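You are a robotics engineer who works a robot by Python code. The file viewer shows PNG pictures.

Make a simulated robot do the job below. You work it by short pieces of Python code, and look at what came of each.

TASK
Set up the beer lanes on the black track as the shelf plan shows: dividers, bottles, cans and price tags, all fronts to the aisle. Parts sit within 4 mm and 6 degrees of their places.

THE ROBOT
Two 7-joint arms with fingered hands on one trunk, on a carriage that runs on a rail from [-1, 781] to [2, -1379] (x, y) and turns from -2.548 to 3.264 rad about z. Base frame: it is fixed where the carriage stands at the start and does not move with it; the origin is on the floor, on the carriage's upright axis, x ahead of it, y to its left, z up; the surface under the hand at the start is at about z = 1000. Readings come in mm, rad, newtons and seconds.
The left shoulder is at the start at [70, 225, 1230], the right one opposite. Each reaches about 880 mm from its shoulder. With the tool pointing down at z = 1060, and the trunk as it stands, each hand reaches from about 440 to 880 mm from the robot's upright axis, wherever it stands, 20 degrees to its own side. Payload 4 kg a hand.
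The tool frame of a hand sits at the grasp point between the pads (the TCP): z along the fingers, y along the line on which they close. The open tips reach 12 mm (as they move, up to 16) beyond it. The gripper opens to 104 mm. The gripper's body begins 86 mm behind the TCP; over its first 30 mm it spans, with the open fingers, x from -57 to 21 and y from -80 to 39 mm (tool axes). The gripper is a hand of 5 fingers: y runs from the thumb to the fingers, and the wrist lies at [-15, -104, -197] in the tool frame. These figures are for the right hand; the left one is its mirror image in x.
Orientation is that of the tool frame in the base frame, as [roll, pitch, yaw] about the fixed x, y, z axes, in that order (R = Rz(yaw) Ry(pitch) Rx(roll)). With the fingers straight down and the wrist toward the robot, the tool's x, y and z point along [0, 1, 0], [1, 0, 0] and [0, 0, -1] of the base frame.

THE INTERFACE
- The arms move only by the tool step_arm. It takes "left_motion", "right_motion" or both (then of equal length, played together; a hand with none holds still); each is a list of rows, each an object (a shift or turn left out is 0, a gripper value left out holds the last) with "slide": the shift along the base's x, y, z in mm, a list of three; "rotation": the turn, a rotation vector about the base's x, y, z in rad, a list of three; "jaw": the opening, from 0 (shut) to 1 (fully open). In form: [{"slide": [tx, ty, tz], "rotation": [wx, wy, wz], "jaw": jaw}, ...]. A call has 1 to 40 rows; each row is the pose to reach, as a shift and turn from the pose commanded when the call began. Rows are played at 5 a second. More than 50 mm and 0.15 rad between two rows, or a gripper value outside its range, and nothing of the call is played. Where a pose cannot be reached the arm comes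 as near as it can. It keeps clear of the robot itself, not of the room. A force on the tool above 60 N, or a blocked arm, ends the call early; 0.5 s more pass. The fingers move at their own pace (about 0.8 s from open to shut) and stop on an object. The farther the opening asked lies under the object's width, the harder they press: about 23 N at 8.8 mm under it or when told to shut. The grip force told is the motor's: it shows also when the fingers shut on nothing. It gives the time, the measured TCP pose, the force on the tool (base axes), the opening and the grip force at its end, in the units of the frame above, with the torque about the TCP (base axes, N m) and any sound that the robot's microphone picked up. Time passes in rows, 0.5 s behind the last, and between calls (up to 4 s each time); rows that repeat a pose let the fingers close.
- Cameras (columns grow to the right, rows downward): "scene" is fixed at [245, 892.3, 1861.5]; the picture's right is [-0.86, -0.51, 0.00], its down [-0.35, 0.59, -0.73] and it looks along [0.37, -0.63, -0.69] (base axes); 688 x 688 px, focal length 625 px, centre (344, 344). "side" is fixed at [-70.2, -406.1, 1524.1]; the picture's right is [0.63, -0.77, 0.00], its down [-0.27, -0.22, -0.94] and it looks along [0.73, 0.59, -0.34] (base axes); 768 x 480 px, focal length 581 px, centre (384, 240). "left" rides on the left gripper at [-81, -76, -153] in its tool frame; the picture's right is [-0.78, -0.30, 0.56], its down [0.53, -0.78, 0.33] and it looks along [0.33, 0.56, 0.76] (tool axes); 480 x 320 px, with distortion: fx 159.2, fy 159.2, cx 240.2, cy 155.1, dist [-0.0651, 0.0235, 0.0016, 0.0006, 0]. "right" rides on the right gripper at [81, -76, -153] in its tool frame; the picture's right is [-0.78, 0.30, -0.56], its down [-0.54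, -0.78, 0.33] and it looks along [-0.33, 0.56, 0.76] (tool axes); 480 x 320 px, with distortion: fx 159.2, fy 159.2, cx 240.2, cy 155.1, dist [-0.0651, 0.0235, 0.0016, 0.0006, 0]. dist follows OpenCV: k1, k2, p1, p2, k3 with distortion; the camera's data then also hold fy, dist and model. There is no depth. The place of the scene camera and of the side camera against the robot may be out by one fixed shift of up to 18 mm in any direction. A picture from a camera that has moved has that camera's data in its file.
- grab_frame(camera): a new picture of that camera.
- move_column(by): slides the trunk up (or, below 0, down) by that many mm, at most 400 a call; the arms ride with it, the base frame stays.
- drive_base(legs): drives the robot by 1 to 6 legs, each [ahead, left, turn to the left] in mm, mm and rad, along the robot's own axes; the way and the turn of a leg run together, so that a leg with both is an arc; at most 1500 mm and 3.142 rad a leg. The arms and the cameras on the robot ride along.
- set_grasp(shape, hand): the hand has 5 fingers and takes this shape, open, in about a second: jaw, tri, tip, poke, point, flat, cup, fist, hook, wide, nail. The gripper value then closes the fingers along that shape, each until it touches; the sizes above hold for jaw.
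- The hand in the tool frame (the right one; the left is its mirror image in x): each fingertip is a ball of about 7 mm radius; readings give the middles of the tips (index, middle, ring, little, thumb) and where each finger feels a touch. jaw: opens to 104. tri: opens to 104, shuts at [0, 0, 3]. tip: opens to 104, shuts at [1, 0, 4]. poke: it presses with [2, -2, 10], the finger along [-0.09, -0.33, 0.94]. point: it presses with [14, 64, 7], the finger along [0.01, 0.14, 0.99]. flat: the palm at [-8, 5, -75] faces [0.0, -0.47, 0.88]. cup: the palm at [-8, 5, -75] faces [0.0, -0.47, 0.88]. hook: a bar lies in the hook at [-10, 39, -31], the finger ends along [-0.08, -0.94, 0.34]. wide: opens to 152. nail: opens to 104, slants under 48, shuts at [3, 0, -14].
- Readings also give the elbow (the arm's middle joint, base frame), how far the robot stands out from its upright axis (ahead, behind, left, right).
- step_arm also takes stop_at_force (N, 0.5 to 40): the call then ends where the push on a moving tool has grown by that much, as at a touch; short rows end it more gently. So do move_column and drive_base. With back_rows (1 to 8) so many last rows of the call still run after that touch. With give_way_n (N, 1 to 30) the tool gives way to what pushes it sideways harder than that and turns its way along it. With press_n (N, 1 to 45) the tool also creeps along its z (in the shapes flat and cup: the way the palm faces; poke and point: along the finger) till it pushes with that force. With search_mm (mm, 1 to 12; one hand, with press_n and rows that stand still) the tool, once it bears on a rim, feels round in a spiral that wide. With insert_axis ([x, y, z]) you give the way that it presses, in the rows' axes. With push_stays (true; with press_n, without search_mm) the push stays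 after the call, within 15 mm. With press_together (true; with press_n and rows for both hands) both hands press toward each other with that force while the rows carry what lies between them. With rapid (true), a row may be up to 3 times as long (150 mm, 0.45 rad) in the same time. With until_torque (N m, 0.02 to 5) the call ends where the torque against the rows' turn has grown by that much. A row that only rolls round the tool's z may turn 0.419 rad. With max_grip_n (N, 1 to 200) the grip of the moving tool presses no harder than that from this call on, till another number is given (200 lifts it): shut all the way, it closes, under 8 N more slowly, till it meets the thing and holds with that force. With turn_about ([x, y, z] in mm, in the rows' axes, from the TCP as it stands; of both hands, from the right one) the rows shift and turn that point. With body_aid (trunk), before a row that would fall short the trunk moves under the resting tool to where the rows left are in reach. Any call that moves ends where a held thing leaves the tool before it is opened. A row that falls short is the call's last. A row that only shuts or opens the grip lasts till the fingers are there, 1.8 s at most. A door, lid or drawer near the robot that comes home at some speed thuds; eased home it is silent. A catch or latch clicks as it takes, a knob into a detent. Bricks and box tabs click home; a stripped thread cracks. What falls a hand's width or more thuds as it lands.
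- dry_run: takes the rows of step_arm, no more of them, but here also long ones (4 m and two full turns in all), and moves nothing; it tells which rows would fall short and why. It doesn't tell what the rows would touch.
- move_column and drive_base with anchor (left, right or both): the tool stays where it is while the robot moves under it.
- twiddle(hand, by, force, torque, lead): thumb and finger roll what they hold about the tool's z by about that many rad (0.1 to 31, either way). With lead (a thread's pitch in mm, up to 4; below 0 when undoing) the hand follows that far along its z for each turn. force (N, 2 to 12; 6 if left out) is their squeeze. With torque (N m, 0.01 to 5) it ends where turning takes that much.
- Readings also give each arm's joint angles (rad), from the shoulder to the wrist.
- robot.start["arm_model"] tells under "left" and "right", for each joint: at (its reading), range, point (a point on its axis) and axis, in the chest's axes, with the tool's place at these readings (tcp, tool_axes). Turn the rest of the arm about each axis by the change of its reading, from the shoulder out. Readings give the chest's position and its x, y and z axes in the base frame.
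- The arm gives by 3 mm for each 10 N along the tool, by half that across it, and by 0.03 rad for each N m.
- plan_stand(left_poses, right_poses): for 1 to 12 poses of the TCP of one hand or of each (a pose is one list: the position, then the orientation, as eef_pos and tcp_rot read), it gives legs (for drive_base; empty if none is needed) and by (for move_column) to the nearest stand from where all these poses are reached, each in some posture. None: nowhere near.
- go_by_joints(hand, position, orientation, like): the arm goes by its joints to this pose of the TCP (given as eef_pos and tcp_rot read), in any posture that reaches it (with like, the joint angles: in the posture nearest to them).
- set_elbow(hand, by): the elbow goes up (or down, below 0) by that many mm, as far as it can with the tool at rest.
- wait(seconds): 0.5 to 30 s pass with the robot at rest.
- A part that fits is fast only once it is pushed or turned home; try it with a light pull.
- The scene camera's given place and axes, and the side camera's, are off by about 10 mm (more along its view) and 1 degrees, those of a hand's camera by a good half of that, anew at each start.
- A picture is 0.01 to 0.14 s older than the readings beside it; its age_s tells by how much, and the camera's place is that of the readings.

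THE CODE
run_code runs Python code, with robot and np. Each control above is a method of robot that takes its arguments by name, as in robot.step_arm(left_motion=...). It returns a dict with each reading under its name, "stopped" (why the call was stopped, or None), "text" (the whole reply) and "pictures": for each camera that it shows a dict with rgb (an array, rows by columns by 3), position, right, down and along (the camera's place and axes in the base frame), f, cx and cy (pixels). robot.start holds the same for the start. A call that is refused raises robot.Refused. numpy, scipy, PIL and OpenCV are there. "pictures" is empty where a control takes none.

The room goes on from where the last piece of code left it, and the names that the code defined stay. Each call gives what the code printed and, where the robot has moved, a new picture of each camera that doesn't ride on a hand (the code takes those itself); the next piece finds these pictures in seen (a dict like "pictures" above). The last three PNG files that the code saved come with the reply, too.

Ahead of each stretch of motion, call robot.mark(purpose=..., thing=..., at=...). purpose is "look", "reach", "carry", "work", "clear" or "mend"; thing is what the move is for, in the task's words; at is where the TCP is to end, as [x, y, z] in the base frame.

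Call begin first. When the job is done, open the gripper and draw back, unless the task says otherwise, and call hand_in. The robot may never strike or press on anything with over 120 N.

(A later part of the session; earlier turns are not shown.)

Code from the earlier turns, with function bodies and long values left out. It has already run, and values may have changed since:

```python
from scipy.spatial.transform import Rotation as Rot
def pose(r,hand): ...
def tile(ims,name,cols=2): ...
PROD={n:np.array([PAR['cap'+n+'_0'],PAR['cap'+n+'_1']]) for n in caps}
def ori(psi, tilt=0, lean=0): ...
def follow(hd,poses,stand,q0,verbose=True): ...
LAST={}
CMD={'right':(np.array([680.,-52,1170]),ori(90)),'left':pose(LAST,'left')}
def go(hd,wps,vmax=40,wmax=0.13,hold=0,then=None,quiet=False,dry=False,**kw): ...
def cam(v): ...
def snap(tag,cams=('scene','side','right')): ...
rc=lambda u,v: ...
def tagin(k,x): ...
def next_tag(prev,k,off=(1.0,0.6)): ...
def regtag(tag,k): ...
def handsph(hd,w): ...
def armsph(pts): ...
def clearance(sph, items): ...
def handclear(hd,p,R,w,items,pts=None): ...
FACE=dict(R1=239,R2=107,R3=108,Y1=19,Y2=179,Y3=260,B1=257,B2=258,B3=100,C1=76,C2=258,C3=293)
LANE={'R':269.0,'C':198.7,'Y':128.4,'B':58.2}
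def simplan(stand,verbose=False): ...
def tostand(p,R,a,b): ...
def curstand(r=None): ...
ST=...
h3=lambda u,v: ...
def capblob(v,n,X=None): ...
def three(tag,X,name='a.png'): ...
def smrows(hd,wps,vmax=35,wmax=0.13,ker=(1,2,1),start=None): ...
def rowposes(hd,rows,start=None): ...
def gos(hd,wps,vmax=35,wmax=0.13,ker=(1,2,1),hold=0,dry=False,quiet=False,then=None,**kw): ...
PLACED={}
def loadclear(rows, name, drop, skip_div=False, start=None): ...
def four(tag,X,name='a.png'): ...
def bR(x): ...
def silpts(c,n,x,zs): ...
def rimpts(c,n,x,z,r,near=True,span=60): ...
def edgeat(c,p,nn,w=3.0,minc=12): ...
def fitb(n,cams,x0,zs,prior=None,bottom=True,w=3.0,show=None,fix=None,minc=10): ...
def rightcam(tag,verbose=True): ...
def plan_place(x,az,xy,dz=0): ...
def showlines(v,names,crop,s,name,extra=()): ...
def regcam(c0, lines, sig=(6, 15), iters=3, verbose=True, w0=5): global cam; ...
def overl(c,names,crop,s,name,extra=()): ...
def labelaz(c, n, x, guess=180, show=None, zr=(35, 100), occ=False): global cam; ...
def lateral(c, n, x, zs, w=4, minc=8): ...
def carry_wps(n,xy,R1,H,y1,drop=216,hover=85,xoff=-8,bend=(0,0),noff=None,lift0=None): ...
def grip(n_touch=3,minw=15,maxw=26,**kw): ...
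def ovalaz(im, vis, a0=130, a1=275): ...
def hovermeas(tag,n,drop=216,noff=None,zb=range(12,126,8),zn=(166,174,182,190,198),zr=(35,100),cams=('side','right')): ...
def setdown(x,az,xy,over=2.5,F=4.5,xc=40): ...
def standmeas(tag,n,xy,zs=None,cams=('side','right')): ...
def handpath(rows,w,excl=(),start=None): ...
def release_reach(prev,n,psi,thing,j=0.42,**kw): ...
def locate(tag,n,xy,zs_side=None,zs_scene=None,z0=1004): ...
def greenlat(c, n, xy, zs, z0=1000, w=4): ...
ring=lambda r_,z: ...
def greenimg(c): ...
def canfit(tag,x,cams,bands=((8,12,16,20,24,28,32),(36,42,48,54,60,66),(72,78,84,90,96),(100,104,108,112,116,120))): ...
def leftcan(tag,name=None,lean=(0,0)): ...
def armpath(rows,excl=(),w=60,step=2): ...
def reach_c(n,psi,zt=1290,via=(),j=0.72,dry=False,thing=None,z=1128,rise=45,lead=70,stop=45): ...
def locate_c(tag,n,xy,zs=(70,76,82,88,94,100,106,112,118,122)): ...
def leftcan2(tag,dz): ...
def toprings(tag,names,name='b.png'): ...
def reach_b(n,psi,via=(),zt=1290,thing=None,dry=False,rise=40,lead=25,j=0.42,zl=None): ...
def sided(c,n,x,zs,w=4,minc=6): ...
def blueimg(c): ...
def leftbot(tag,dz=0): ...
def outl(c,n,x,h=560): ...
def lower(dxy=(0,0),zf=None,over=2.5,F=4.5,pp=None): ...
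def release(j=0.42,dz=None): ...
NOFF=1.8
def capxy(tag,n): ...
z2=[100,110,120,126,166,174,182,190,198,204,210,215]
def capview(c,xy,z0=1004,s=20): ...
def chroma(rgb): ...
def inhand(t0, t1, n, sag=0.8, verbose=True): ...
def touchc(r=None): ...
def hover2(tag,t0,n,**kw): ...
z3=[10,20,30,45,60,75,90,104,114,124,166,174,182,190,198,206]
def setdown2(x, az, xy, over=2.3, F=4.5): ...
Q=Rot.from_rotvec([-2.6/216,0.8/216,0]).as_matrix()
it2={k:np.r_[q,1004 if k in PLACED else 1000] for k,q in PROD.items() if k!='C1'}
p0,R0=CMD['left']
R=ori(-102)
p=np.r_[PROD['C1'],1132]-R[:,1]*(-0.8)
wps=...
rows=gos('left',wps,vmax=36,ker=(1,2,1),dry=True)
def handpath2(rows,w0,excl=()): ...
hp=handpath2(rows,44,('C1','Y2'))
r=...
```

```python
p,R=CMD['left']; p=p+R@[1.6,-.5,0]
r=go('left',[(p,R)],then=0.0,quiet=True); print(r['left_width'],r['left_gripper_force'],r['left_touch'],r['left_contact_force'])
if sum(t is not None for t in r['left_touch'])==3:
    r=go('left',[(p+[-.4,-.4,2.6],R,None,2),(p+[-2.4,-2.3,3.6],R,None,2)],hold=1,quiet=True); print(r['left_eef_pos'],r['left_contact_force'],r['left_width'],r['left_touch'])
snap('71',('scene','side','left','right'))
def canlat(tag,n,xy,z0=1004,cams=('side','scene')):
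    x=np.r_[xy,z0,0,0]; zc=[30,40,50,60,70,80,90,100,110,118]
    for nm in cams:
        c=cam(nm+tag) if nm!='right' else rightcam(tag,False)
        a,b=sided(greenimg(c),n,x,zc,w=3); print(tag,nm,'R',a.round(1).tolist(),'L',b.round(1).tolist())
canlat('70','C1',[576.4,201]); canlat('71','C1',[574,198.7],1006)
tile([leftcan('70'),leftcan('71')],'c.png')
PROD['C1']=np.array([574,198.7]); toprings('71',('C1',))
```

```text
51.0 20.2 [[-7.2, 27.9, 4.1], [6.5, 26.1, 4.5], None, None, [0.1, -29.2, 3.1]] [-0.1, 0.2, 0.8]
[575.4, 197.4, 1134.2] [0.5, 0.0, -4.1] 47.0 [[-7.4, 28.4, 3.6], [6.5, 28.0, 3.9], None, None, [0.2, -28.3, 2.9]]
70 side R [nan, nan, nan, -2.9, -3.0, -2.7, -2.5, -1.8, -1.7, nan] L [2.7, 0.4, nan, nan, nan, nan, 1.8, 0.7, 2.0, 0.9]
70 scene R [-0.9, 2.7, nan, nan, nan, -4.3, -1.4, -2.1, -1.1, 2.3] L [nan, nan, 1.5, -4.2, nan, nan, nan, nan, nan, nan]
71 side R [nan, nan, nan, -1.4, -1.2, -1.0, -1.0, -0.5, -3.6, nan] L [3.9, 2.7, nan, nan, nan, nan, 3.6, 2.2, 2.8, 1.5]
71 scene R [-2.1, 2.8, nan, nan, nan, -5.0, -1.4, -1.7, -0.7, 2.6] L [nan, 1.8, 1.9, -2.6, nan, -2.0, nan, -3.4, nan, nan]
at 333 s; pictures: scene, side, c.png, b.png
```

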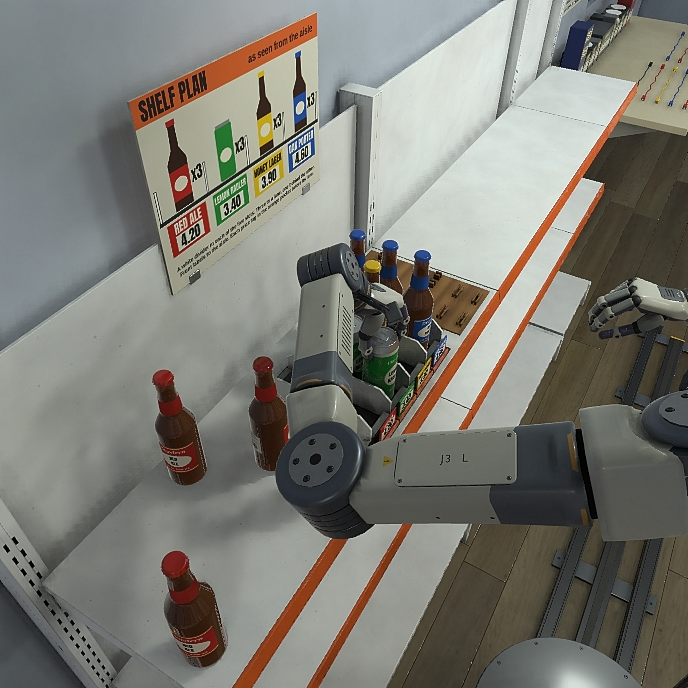

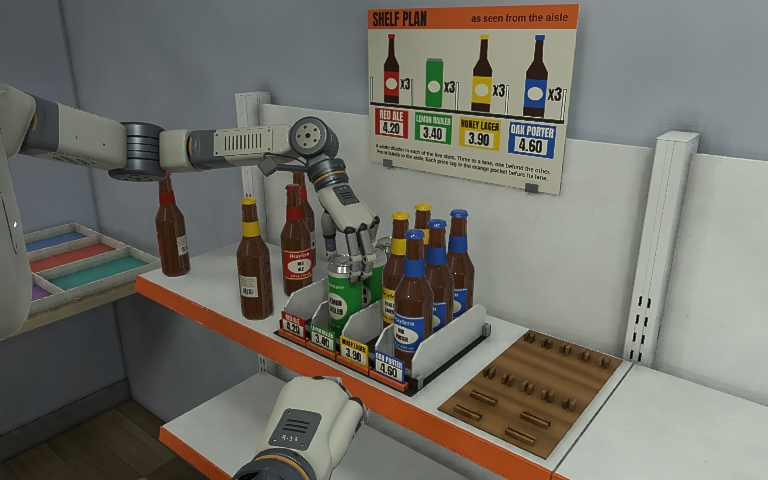

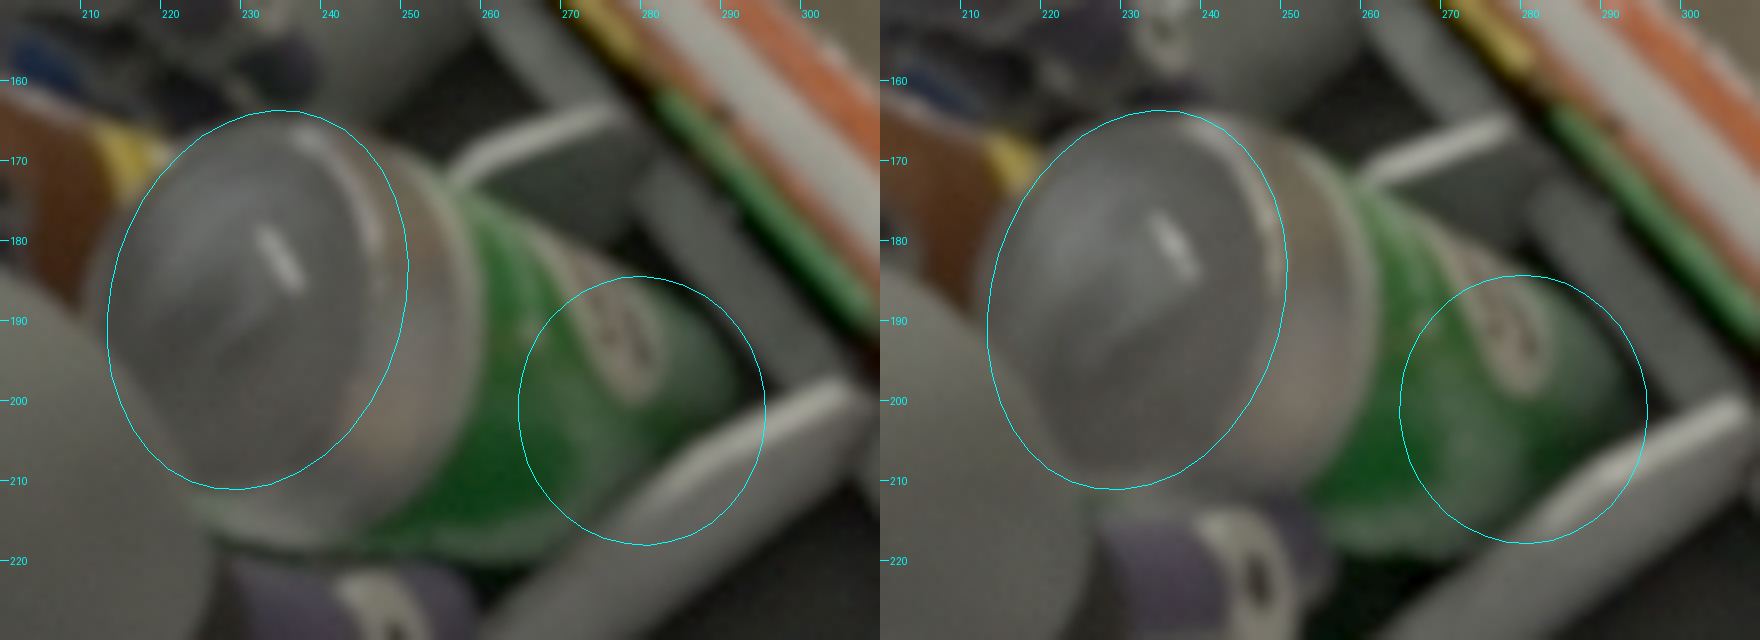

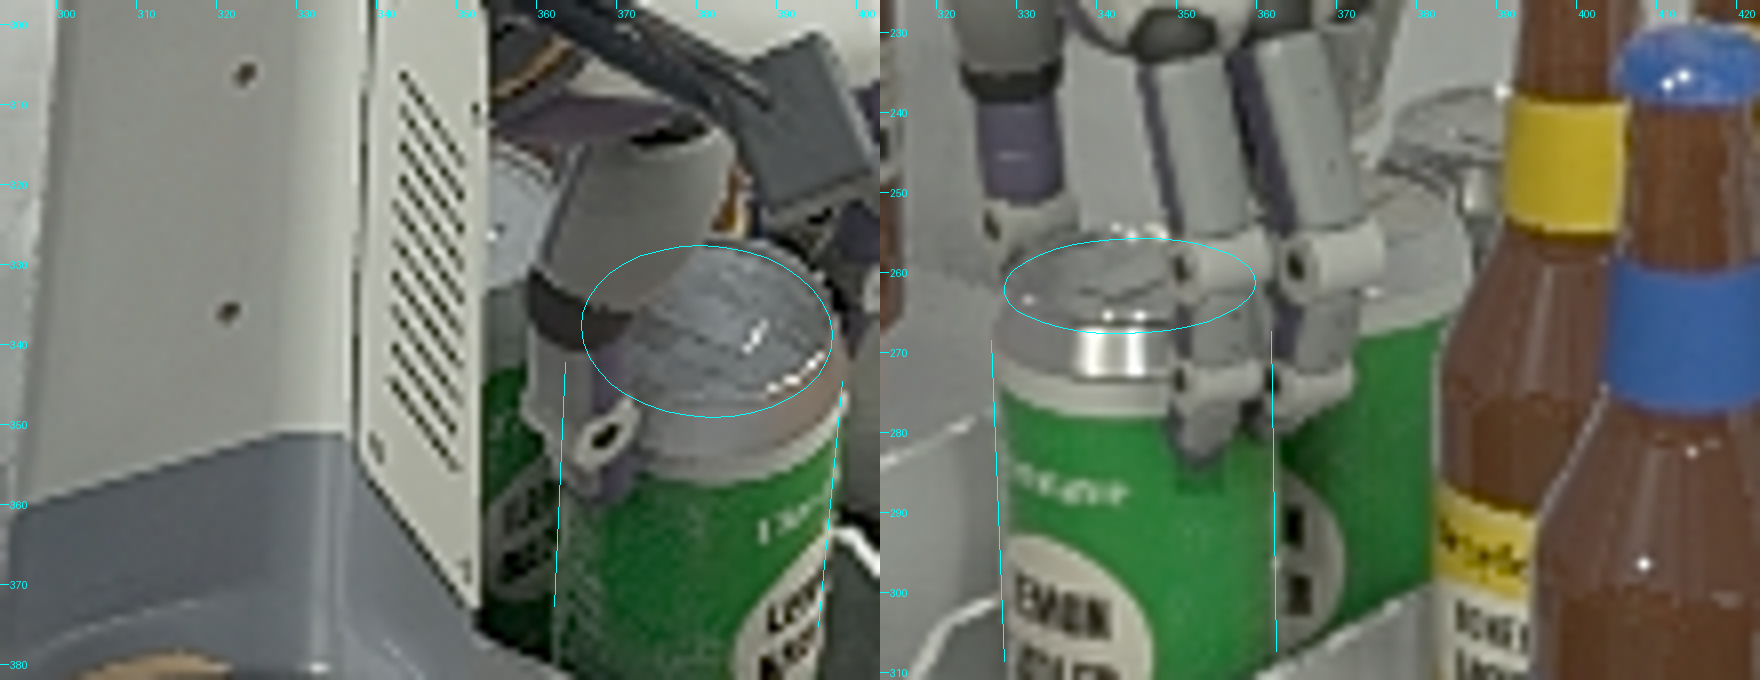

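```python
p,R=CMD['left']
r=go('left',[(p+[-.5,.9,-.6],R,None,2),(p+[-.5,.9,-4.2],R,None,1.8)],hold=1,quiet=True); print(r['left_eef_pos'],r['left_contact_force'])
rows=reach_b('Y1',-114,dry=True,rise=48,lead=35,zl=1255,zt=1280); print(handpath2(rows,72,('C1','Y1')),armpath(rows))
R0=ori(-114); p0=np.r_[PROD['Y1'],1216]-R0[:,1]*NOFF; R1=ori(-114+161)
t=np.r_[560,LANE['Y'],1301]-R1[:,1]*1
wY1=[(p0+[0,0,10],R0,None,12),(p0+[0,0,60],ori(-110)),(p0+[-20,-35,98],ori(-88)),([492,250,1314],ori(-35)),([490,160,1312],ori(8)),([515,129,1308],ori(32)),(t,R1,None,16)]
rows2,_=smrows('left',wY1,vmax=36,wmax=.14,ker=(1,2,2,1),start=(p0,R0)); print(len(rows2),loadclear(rows2,'Y1',216,start=(p0,R0)))
o=follow('left',[(p0+[0,0,60],R0),(p0,R0)]+[(w[0],w[1]) for w in wY1]+[(t+[13,0,-81],R1)],ST,LAST['left_joint angles'])
print([ (j['range']) for j in robot.start['arm_model']['left']['joints']] if 'joints' in robot.start['arm_model']['left'] else robot.start['arm_model']['left'].keys())
```

```text
[575.7, 199.0, 1131.0] [0.6, -0.2, 1.6]
15 every row is in reach
left fingertips at the last pose, as now bent (base frame): [[522.0, 372.0, 1212.0], [539.0, 365.0, 1211.0], [569.0, 392.0, 1280.0], [580.0, 388.0, 1285.0], [557.0, 428.0, 1212.0]]
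(15.5, 'C2', 'row', 0, 'last', 65.1, 'R1') (51.8, 'Y1', 0)
26 [('B3', 13), ('C1', 14), ('Y3', 15), ('d3', 17)]
[ 543.9  398.4 1276. ] err 0 0.00 [ 1.16  1.18 -0.92  1.72  2.04 -1.56 -1.08] elbow [ 377.  701. 1386.] wrist [ 600.  488. 1473.]
[ 543.9  398.4 1216. ] err 0 0.00 [ 1.06  1.2  -0.98  1.73  2.   -1.45 -1.17] elbow [ 368.  706. 1374.] wrist [ 600.  488. 1413.]
[ 543.9  398.4 1226. ] err 0 0.00 [ 1.08  1.2  -0.97  1.73  2.01 -1.46 -1.16] elbow [ 369.  705. 1376.] wrist [ 600.  488. 1423.]
[ 543.9  398.4 1276. ] err 0 0.00 [ 1.17  1.21 -0.95  1.75  2.04 -1.51 -1.03] elbow [ 371.  707. 1391.] wrist [ 594.  491. 1473.]
[ 523.9  363.4 1314. ] err 0 0.00 [ 1.25  1.26 -0.94  1.96  1.91 -1.33 -0.49] elbow [ 362.  717. 1406.] wrist [ 535.  468. 1511.]
[ 492.  250. 1314.] err 0 0.00 [ 1.49  0.93 -1.19  2.27  1.18 -1.52  1.03] elbow [ 436.  629. 1422.] wrist [ 415.  322. 1511.]
[ 490.  160. 1312.] err 0 0.00 [ 1.86  0.43 -1.63  2.    1.25 -1.8   1.99] elbow [ 471.  469. 1522.] wrist [ 385.  160. 1509.]
[ 515.  129. 1308.] err 0 0.00 [ 2.01  0.2  -1.87  1.69  1.51 -1.77  2.29] elbow [ 448.  399. 1572.] wrist [ 419.   86. 1505.]
[ 559.3  127.7 1301. ] err 0 0.00 [ 2.01  0.12 -1.97  1.44  1.6  -1.78  2.35] elbow [ 443.  372. 1569.] wrist [ 477.   62. 1498.]
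[ 572.3  127.7 1220. ] err 0 0.00 [ 1.86  0.11 -2.03  1.42  1.5  -1.69  2.4 ] elbow [ 458.  363. 1522.] wrist [ 490.   62. 1417.]
dict_keys(['at', 'range', 'point', 'axis', 'slides', 'tcp', 'tool_axes'])
at 334 s; pictures: scene, side
```

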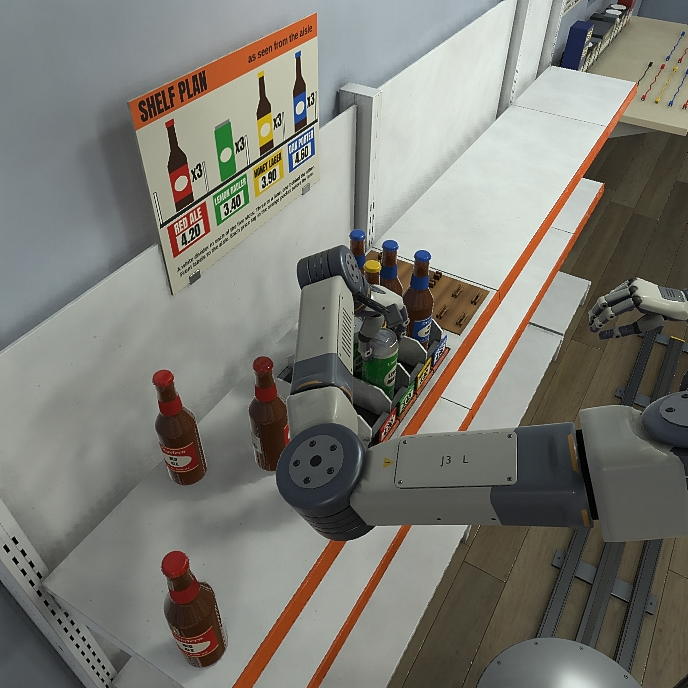

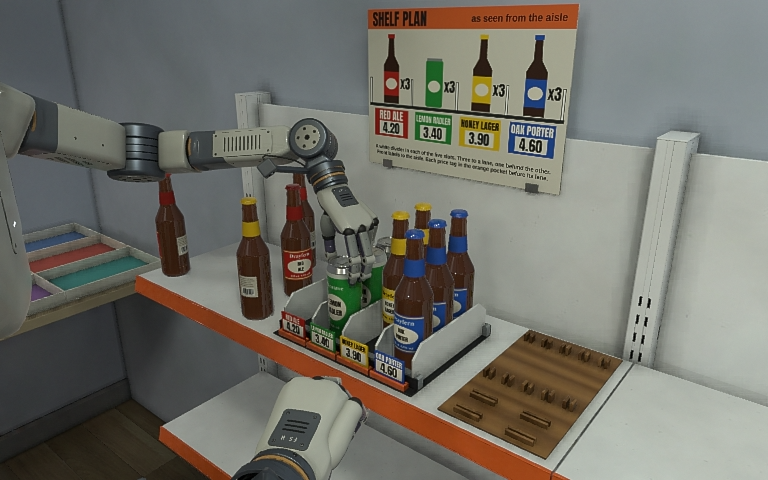

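```python
robot.mark(purpose='clear',thing='first Lemon Radler can',at=(CMD['left'][0]+[0,0,48]).tolist())
r=release(.69); print('open',r['left_width'],r['left_contact_force']); assert r['left_width']>66 and r['stopped'] is None
r=reach_b('Y1',-114,rise=48,lead=35,zl=1255,zt=1280,thing='third Honey Lager bottle')
snap('72',('scene','side','left','right'))
print(capblob('left72','Y1')[0])
toprings('72',('C1','C2','C3'))
locate_c('72','C1',PROD['C1'])
for n in('Y2','Y3'):
    x=np.r_[PROD[n],1004,0,0]
    for nm,c in(('side',cam('side72')),('scene',cam('scene72'))):
        a,b=sided(blueimg(c),n,x,z2[4:],w=3); print(n,nm,'R',a.round(1).tolist(),'L',b.round(1).tolist())
tile([leftbot('72'),leftbot('62')],'c.png')
```

```text
open 72.5 [0.6, 0.9, 0.0]
t=338.8 stopped=None
 left p=[ 542.6  396.5 1215.1] yaw/rx/ry=[-113.9    0.1    0.2] F=[0.2, 1.2, -0.1] T=[0.02, 0.0, -0.01] w=42.2 g=0.0 q=[ 1.    1.17 -0.91  1.73  1.97 -1.47 -1.15]
 left joints allow a turn about the tool's z of: [2.269, -3.665]
[235.8 188.6]
C1 [576.5 201.8] w -1.1 0.3 | C1 [575.6 200. ] w -1.5 1.9 | 
Y2 side R [1.3, nan, nan, 4.0, -3.9, -0.8, -0.3, -1.4] L [-3.6, -0.3, -1.5, -0.4, -0.6, -0.3, -1.1, -0.6]
Y2 scene R [1.4, 1.9, 2.3, 1.3, 1.4, 1.7, 2.0, 2.1] L [2.8, 3.5, 3.4, 4.4, 4.1, 3.7, 3.3, 2.9]
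Y3 side R [-5.2, -4.5, 2.1, 2.4, -3.6, -0.7, 0.3, -0.8] L [-4.8, -0.9, -1.3, -0.3, 0.4, 0.4, -0.3, -0.2]
Y3 scene R [-1.4, -1.3, -1.2, -0.9, -0.8, -0.7, -0.6, -0.4] L [2.4, 1.7, -2.8, 1.7, 2.7, 2.0, 1.5, 1.7]
at 339 s; pictures: scene, side, b.png, c.png
```

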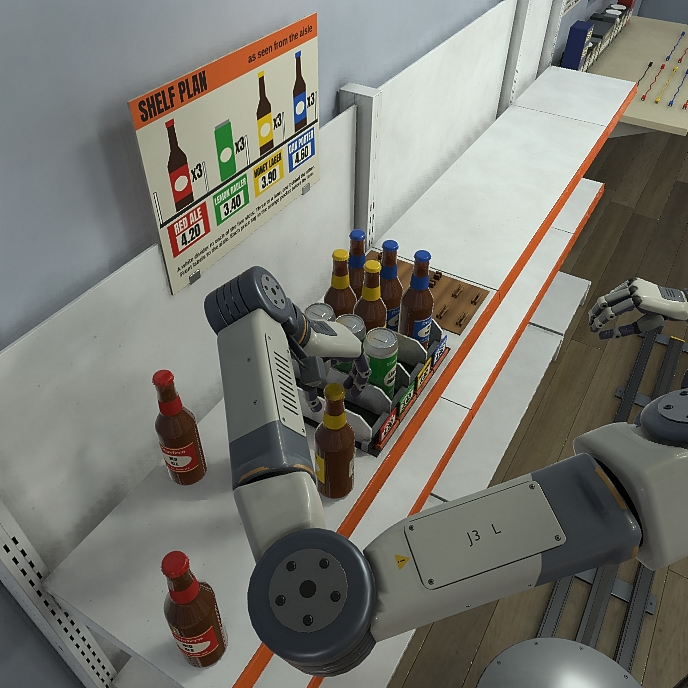

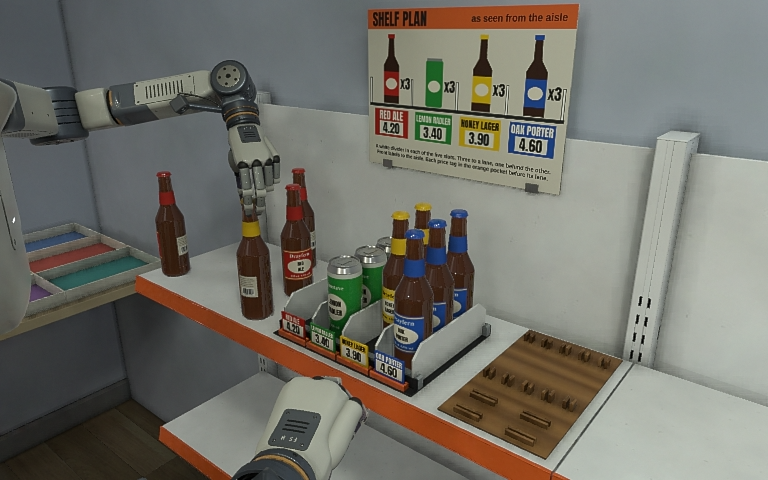

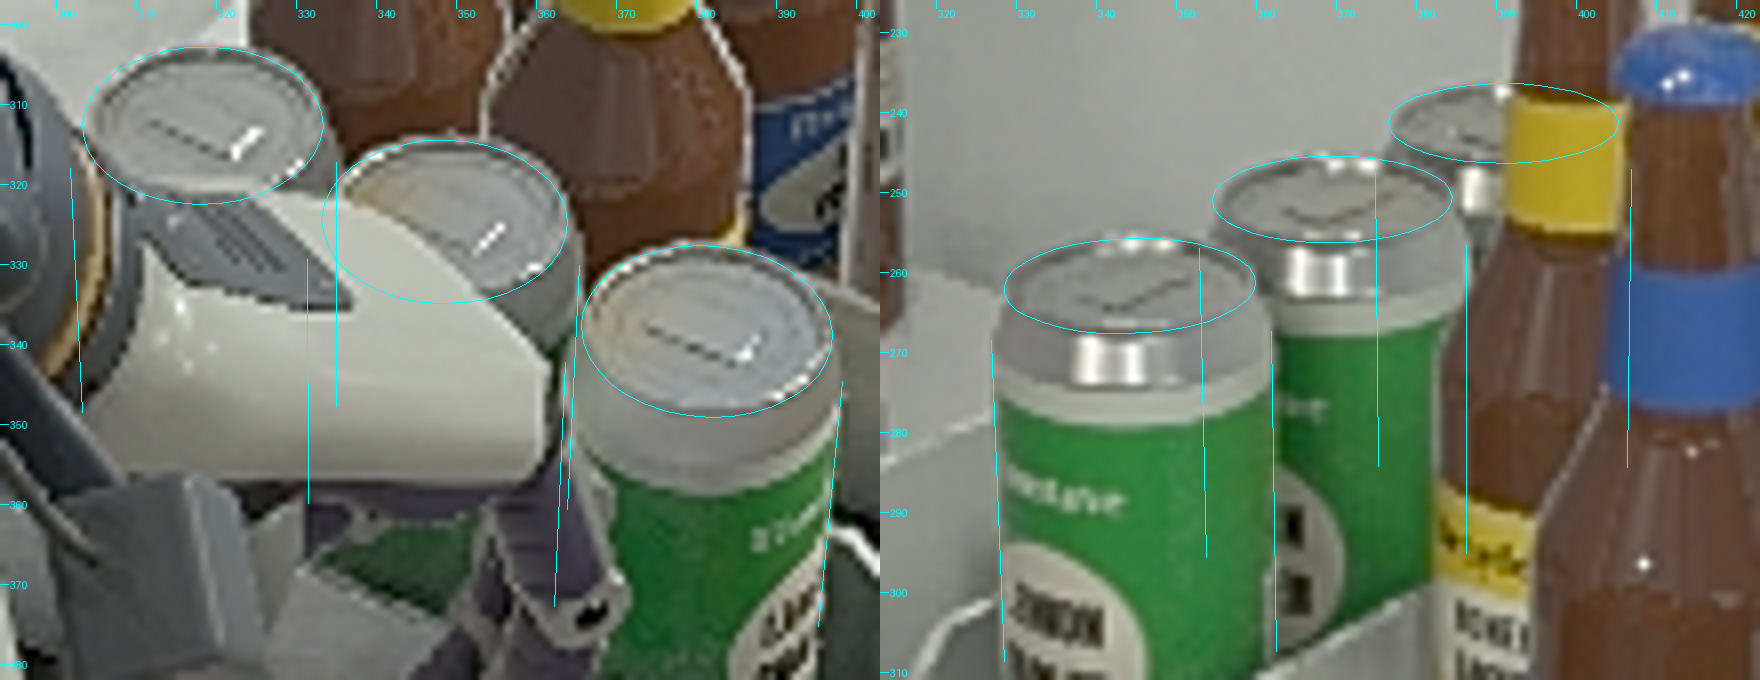

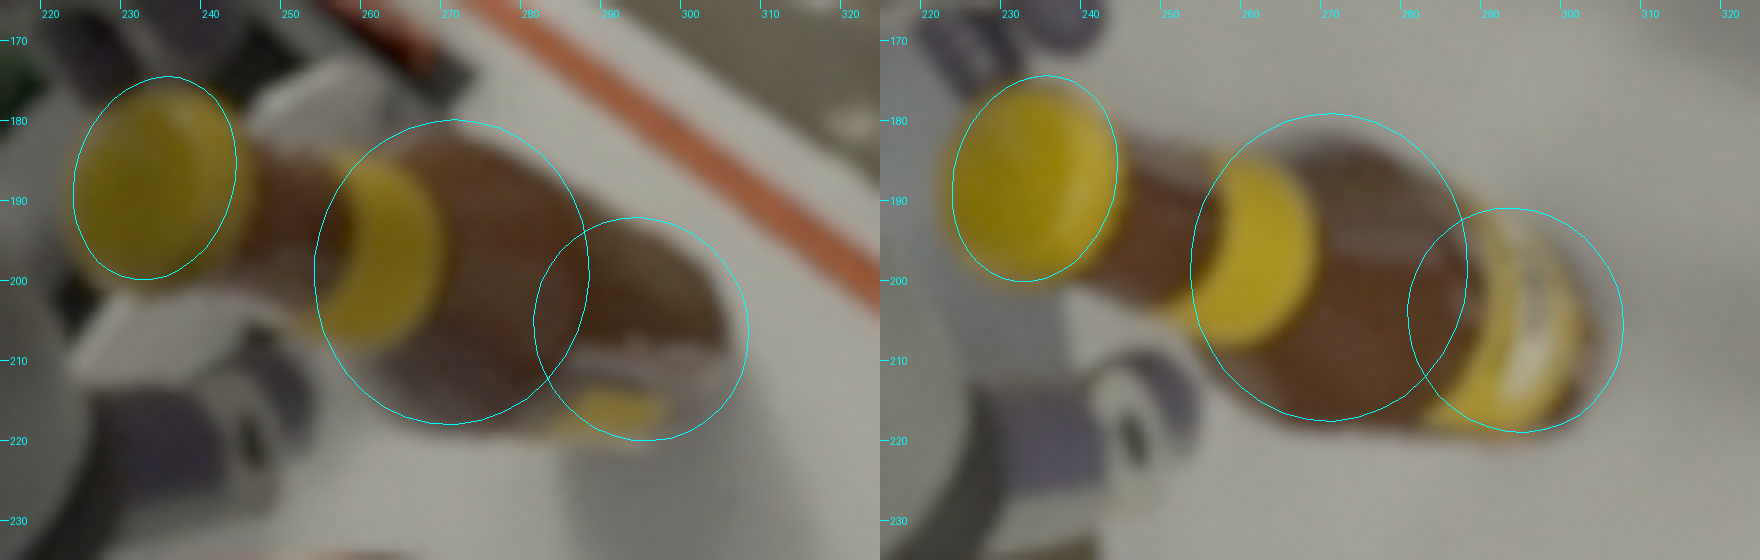

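```python
PROD['Y2']=np.array([697.2,127.8]); PROD['Y3']=np.array([634.3,127.4]); PROD['C1']=np.array([574.2,198.7])
p0,R0=CMD['left']; R1=ori(-114+160)
t=np.r_[562,LANE['Y'],1299]-R1[:,1]*1
wY1=[(p0+[0,0,10],R0,None,12),(p0+[0,0,60],ori(-110)),(p0+[-20,-35,98],ori(-88)),([490,250,1314],ori(-35)),([486,158,1312],ori(8)),([513,128,1308],ori(32)),(t,R1,None,16)]
rows,_=smrows('left',wY1,vmax=36,wmax=.135,ker=(1,2,2,1)); print(len(rows),loadclear(rows,'Y1',216),handpath(rows,20,('Y1',)))
d=robot.dry_run(left_motion=rows)['text']; print(d[:60])
if d.startswith('every') and grip(minw=13):
    robot.mark(purpose='carry',thing='third Honey Lager bottle to the front of its lane',at=[573.2,LANE['Y'],1220])
    r=gos('left',wY1,vmax=36,wmax=.135,ker=(1,2,2,1),hold=1)
    x,out=hover2('73','72','Y1',cams=('side','right','scene'))
    tile([leftbot('72'),leftbot('73')],'b.png')
    for nm,c in(('side',cam('side73')),('scene',cam('scene73'))):
        a,b=sided(c,'Y1',x,z3,w=3); print(nm,'R',a.round(1).tolist(),'L',b.round(1).tolist())
    outl(cam('scene73'),'Y1',x,800).save('c.png')
```

```text
27 [('B3', 12), ('Y3', 13), ('C1', 13), ('d3', 15)] (65.1, 'R1', 'row', 0, 'last', 69.2, 'Y3')
every row is in reach
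left fingertips at the last pose, as n
grip w=14.9 g=14.1 [[-6.9, 10.2, 4.9], [7.4, 10.6, 4.8], None, None, [0.5, -13.6, 3.0]] [-0.4, -1.6, 0.0]
t=347.3 stopped=None
 left p=[ 561.   126.3 1298. ] yaw/rx/ry=[45.9 -0.2 -0.2] F=[-0.8, 0.5, -5.6] T=[0.03, 0.02, 0.01] w=12.7 g=20.0 q=[ 1.93  0.14 -1.87  1.44  1.5  -1.85  2.33]
 left_touch: [[-6.7, 10.9, 5.3], [6.4, 9.7, 6.5], None, None, [0.3, -13.1, 3.0]]
 left joints allow a turn about the tool's z of: [4.538, -1.222]
side dir [0.65, -0.76] low/mid/top [np.float64(1.0), np.float64(0.4), np.float64(0.6)] width [np.float64(-1.5), np.float64(-0.9), np.float64(0.1)] [(7, 4), (7, 8), (5, 5)]
right dir [0.35, -0.94] low/mid/top [np.float64(-3.1), np.float64(3.2), np.float64(5.6)] width [np.float64(-6.1), np.float64(0.2), np.float64(3.3)] [(4, 3), (6, 8), (5, 4)]
scene dir [-0.92, -0.38] low/mid/top [np.float64(0.8), np.float64(4.3), np.float64(2.5)] width [np.float64(2.2), np.float64(-1.7), np.float64(-0.9)] [(7, 6), (8, 8), (4, 5)]
oval (np.float64(138.25), np.float64(235.5))
in hand: upper [ 3.1 -3.9] label [ 6.1 -0.5] -> grip [ 2.  -5.2] foot [7.8 1.4]
touch centre [-1.1 -0.5 12.7] read-cmd [-0.3 -1.4 -1. ] model foot [ 562.   128.4 1083. ]
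foot-grip in the base frame: hand camera [0.5 8.8] hand tilt [ 0.8 -0.7]
side R [4.4, 0.1, -0.5, -3.6, -0.5, -0.9, -0.5, 0.5, 0.5, -0.6, 1.0, 0.8, 0.7, 0.2, -0.4, 0.2] L [2.2, 2.5, 2.5, nan, nan, nan, 0.5, 1.1, 1.1, 1.4, -0.2, -0.5, 0.6, 0.7, 1.1, 0.1]
scene R [3.2, 3.0, 4.5, 5.0, 0.2, 0.5, -1.1, 2.5, 2.9, 2.6, 2.1, 1.8, 1.5, -3.2, nan, nan] L [0.8, nan, 2.0, -4.3, -3.7, -4.6, nan, 5.6, nan, nan, 3.1, 3.4, 3.7, 4.0, -0.9, nan]
at 347 s; pictures: scene, side, a.png, b.png, c.png
```

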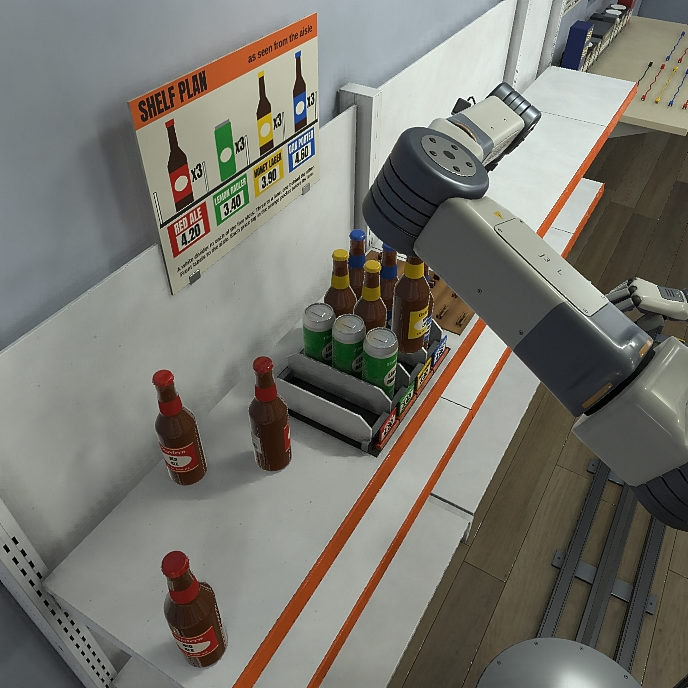

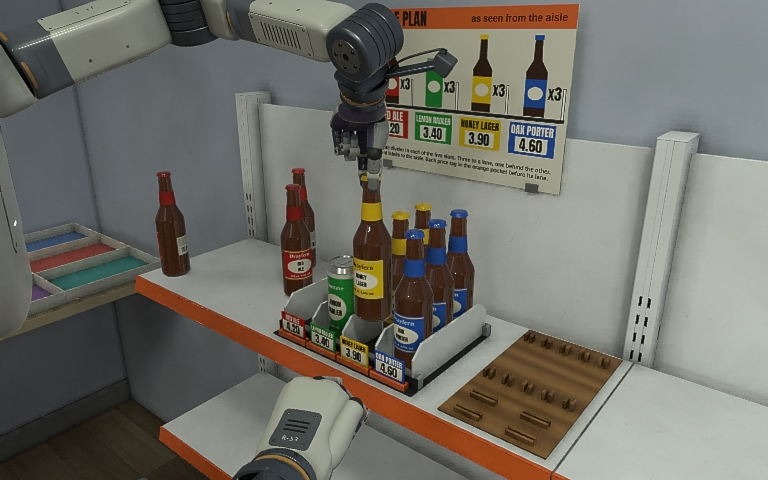

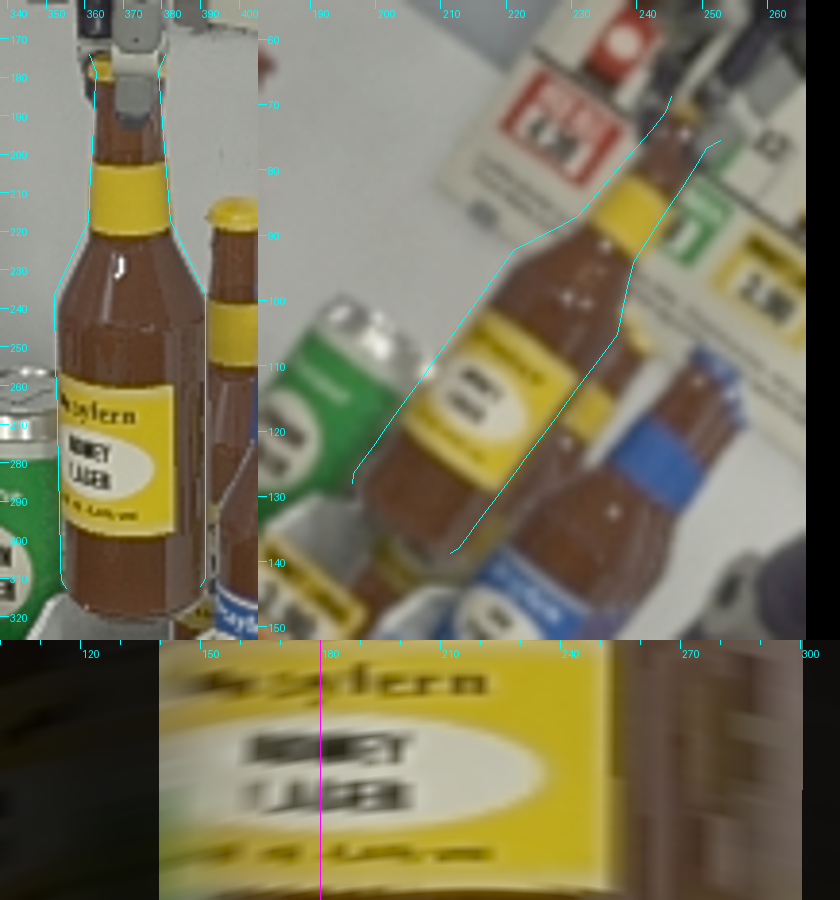

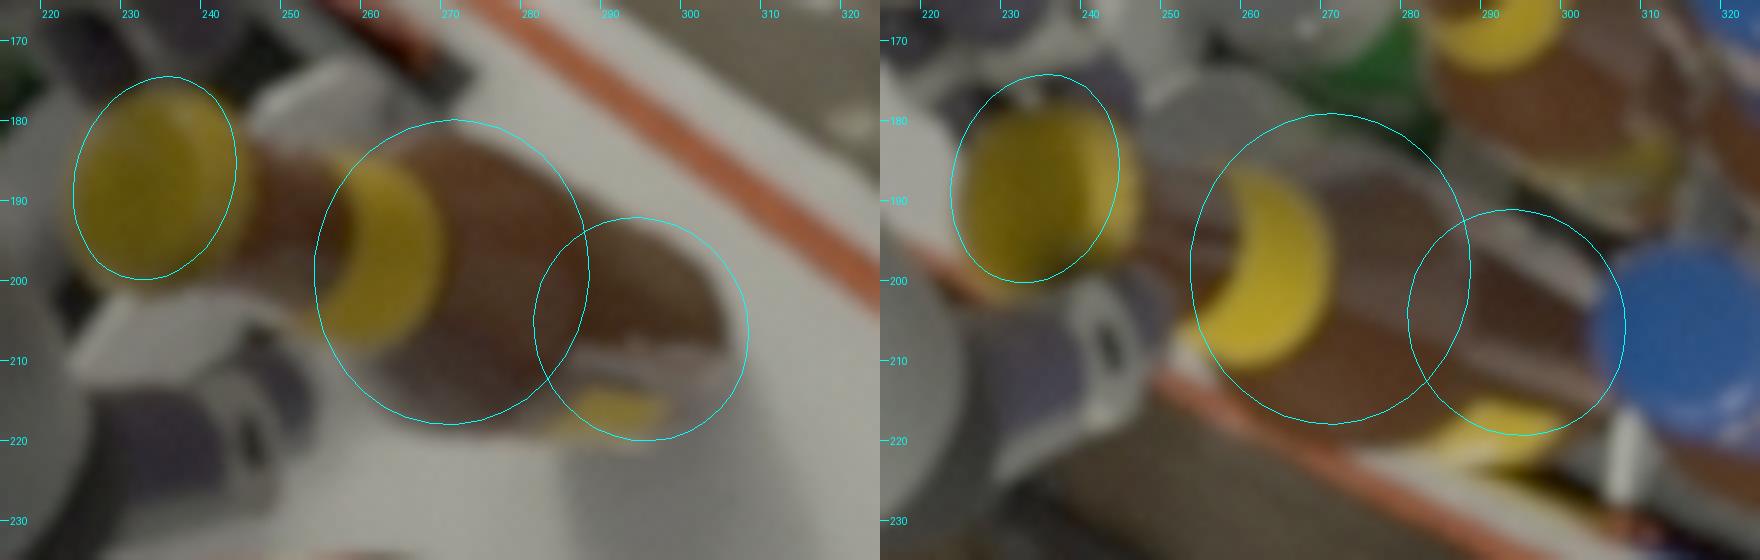

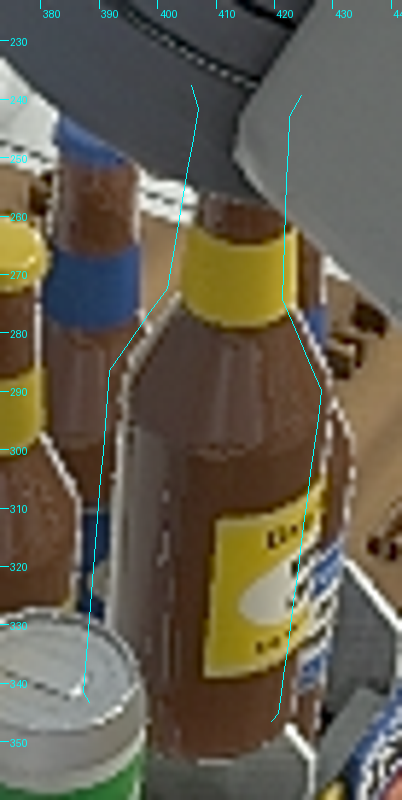

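```python
pp,Rp=plan_place(np.array([558.2,123.6,1081.5,0.6,0.78]),184,[572.8,128.4]); p0=CMD['left'][0]; print(pp,p0)
r=go('left',[(np.r_[p0[0]+3,pp[1],p0[2]-5],Rp,None,5),(pp+[-4,0,52],Rp,None,11),(pp+[-.5,0,27],Rp,None,9)],wmax=.03,hold=1,stop_at_force=4,quiet=True); print(r['stopped'],r['left_eef_pos'],r['left_contact_force'],r['left_width'])
snap('74',('scene','side','left','right'))
x=np.r_[572.8,128.4,1031,0,0]
for nm,c in(('side',cam('side74')),('scene',cam('scene74'))):
    a,b=sided(c,'Y1',x,z3,w=3); print(nm,'R',a.round(1).tolist(),'L',b.round(1).tolist())
tile([outl(cam('side74'),'Y1',x,700),outl(cam('scene74'),'Y1',x,700)],'d.png',2); tile([leftbot('73'),leftbot('74')],'b.png')
```

```text
[ 573.7  129.5 1221.6] [ 561.3  127.7 1299. ]
None [572.5, 128.6, 1248.6] [-0.2, 0.2, -5.1] 13.2
side R [-2.0, -2.2, 3.2, -2.5, -2.4, -2.4, -1.4, -1.0, -1.0, -1.1, 1.1, nan, 0.5, -0.3, -0.0, -0.8] L [1.9, 2.0, 0.8, -3.8, 3.0, 2.9, nan, 1.9, 0.6, 0.8, -0.5, -0.8, -1.1, -0.0, 0.3, 0.5]
scene R [-0.3, 0.5, -5.6, -4.4, -3.5, -2.8, -4.1, 0.1, -0.6, 0.0, 0.0, -0.2, -1.3, -0.1, -0.3, -0.2] L [nan, nan, nan, nan, nan, nan, 3.7, 3.0, 3.9, 3.5, -3.6, nan, nan, 2.0, 0.1, -3.0]
at 350 s; pictures: scene, side, d.png, b.png
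```

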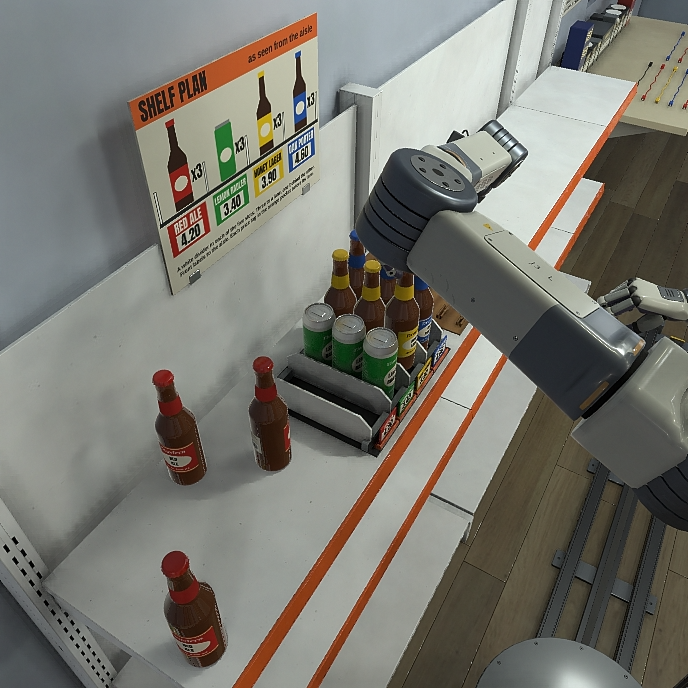

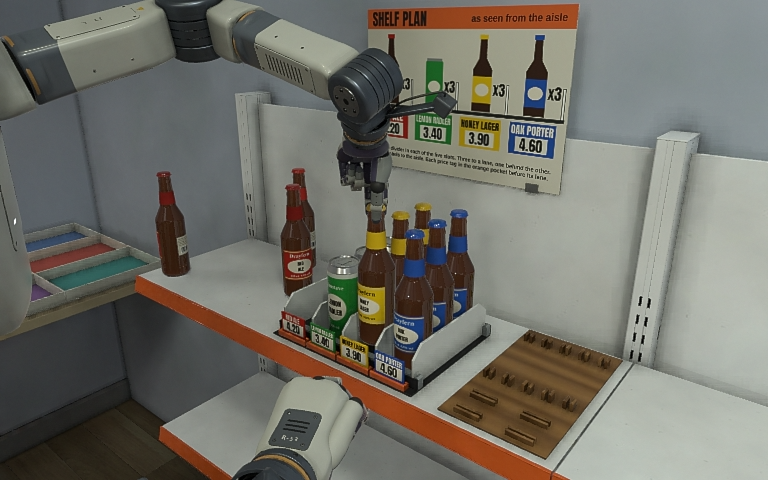

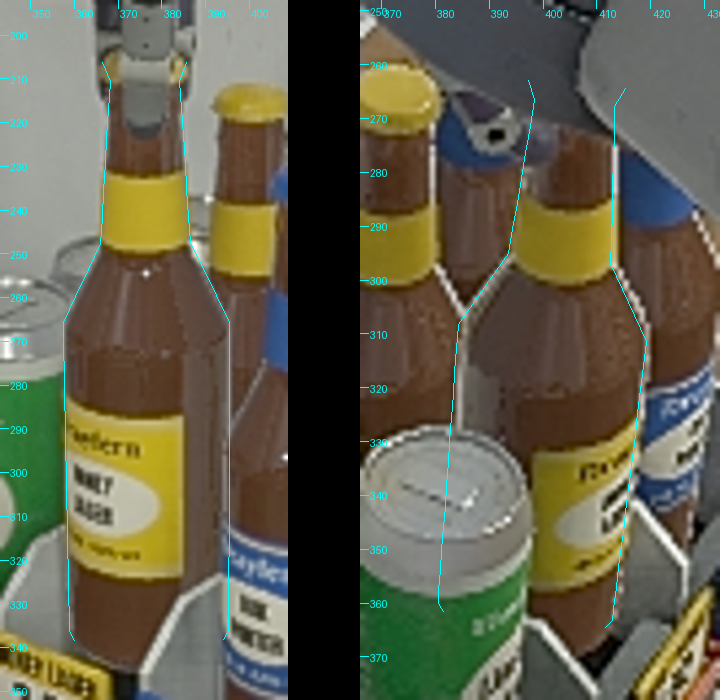

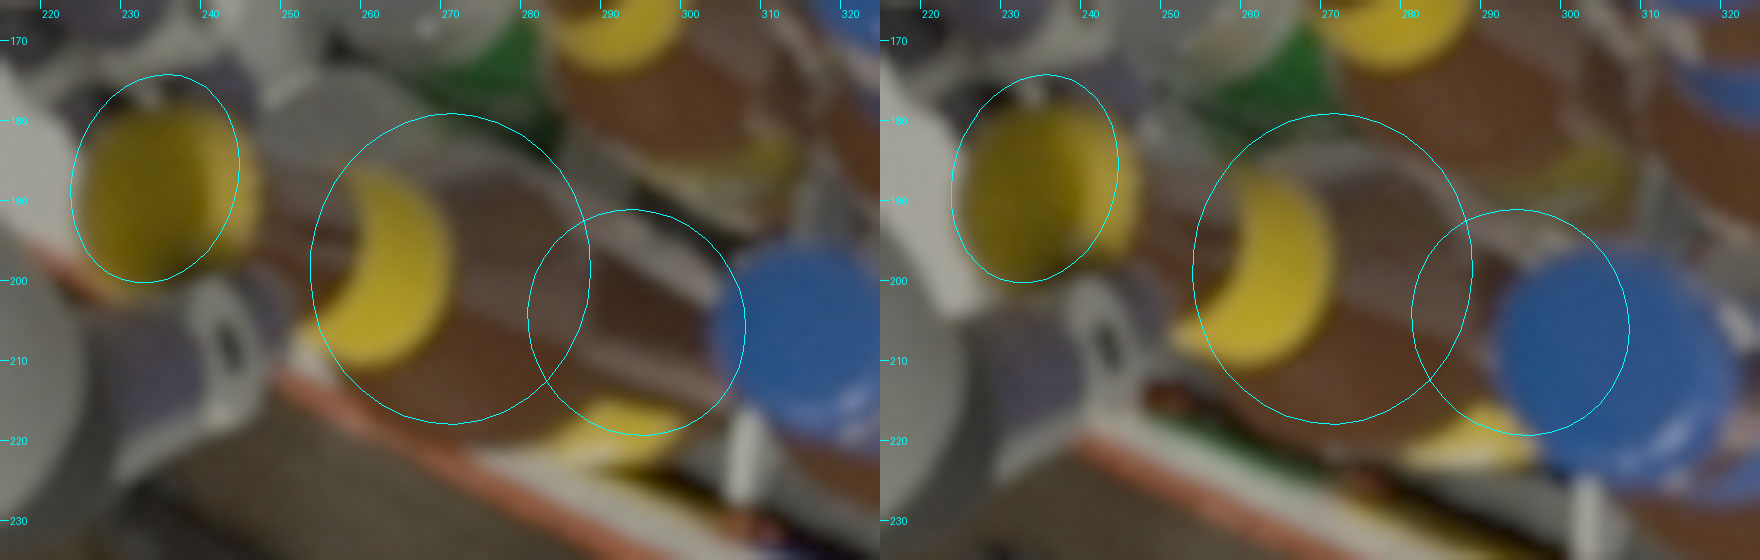

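```python
p0,R=CMD['left']; q=np.r_[p0[:2]+[1.5,.9],pp[2]]
r=go('left',[(np.r_[q[:2],p0[2]-4],R,None,3),(q+[0,0,6],R,None,7),(q+[0,0,-2.5],R,None,2.2)],stop_at_force=4.5,quiet=True); p,_=pose(r,'left'); print(r['stopped'],p,r['left_contact_force'])
if r['stopped'] is not None and p[2]<q[2]+6: CMD['left']=(np.r_[q[:2],p[2]],R)
snap('75',('scene','side','left','right'))
x=np.r_[573,128.4,1004,0,0]
for nm,c in(('side',cam('side75')),('scene',cam('scene75'))):
    a,b=sided(c,'Y1',x,z3[4:],w=3); print(nm,'R',a.round(1).tolist(),'L',b.round(1).tolist())
tile([outl(cam('side75'),'Y1',x,700),outl(cam('scene75'),'Y1',x,700)],'d.png',2)
PLACED['Y1']=1; PROD['Y1']=np.array([573,128.4])
# turns for the red bottles: room for the open hand at each place
for n,xx,behind in(('R1',699.6,[]),('R2',636.6,[699.6]),('R3',573.6,[699.6,636.6])):
    it2={k:np.r_[q_,1004] for k,q_ in PROD.items() if k in PLACED}; it2.update({'Rx%d'%i:np.r_[b,269,1004] for i,b in enumerate(behind)})
    print(n,'turn',180-FACE[n],[(ps,round(handclear('left',np.r_[xx,269,1220],ori(ps),44,it2)[0])) for ps in range(-90,91,15)])
```

```text
None [ 574.   128.9 1220.7] [0.6, -0.3, -2.6]
side R [3.8, -2.8, -2.5, -2.6, -0.9, -1.1, 2.5, 4.2, 0.3, -0.7, -0.2, -1.0] L [3.8, -0.8, nan, 1.6, 1.8, 1.9, -0.8, nan, -0.6, -0.1, 0.4, 0.1]
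scene R [-5.2, -3.2, -4.4, 3.1, -1.6, -2.5, -2.3, -2.5, -2.2, -0.8, -1.2, -1.1] L [-4.0, 4.0, nan, nan, 2.2, 1.8, nan, 1.1, 1.4, 0.9, -5.2, -3.6]
R1 turn -59 [(-90, 62), (-75, 62), (-60, 62), (-45, 64), (-30, 66), (-15, 69), (0, 73), (15, 73), (30, 69), (45, 66), (60, 64), (75, 59), (90, 34)]
R2 turn 73 [(-90, 27), (-75, 24), (-60, 22), (-45, 14), (-30, 7), (-15, 5), (0, 7), (15, 5), (30, 7), (45, 14), (60, 22), (75, 31), (90, 40)]
R3 turn 72 [(-90, 27), (-75, 24), (-60, 22), (-45, 14), (-30, 7), (-15, 5), (0, 7), (15, 5), (30, 7), (45, 14), (60, 22), (75, 31), (90, 40)]
at 353 s; pictures: scene, side, d.png
```

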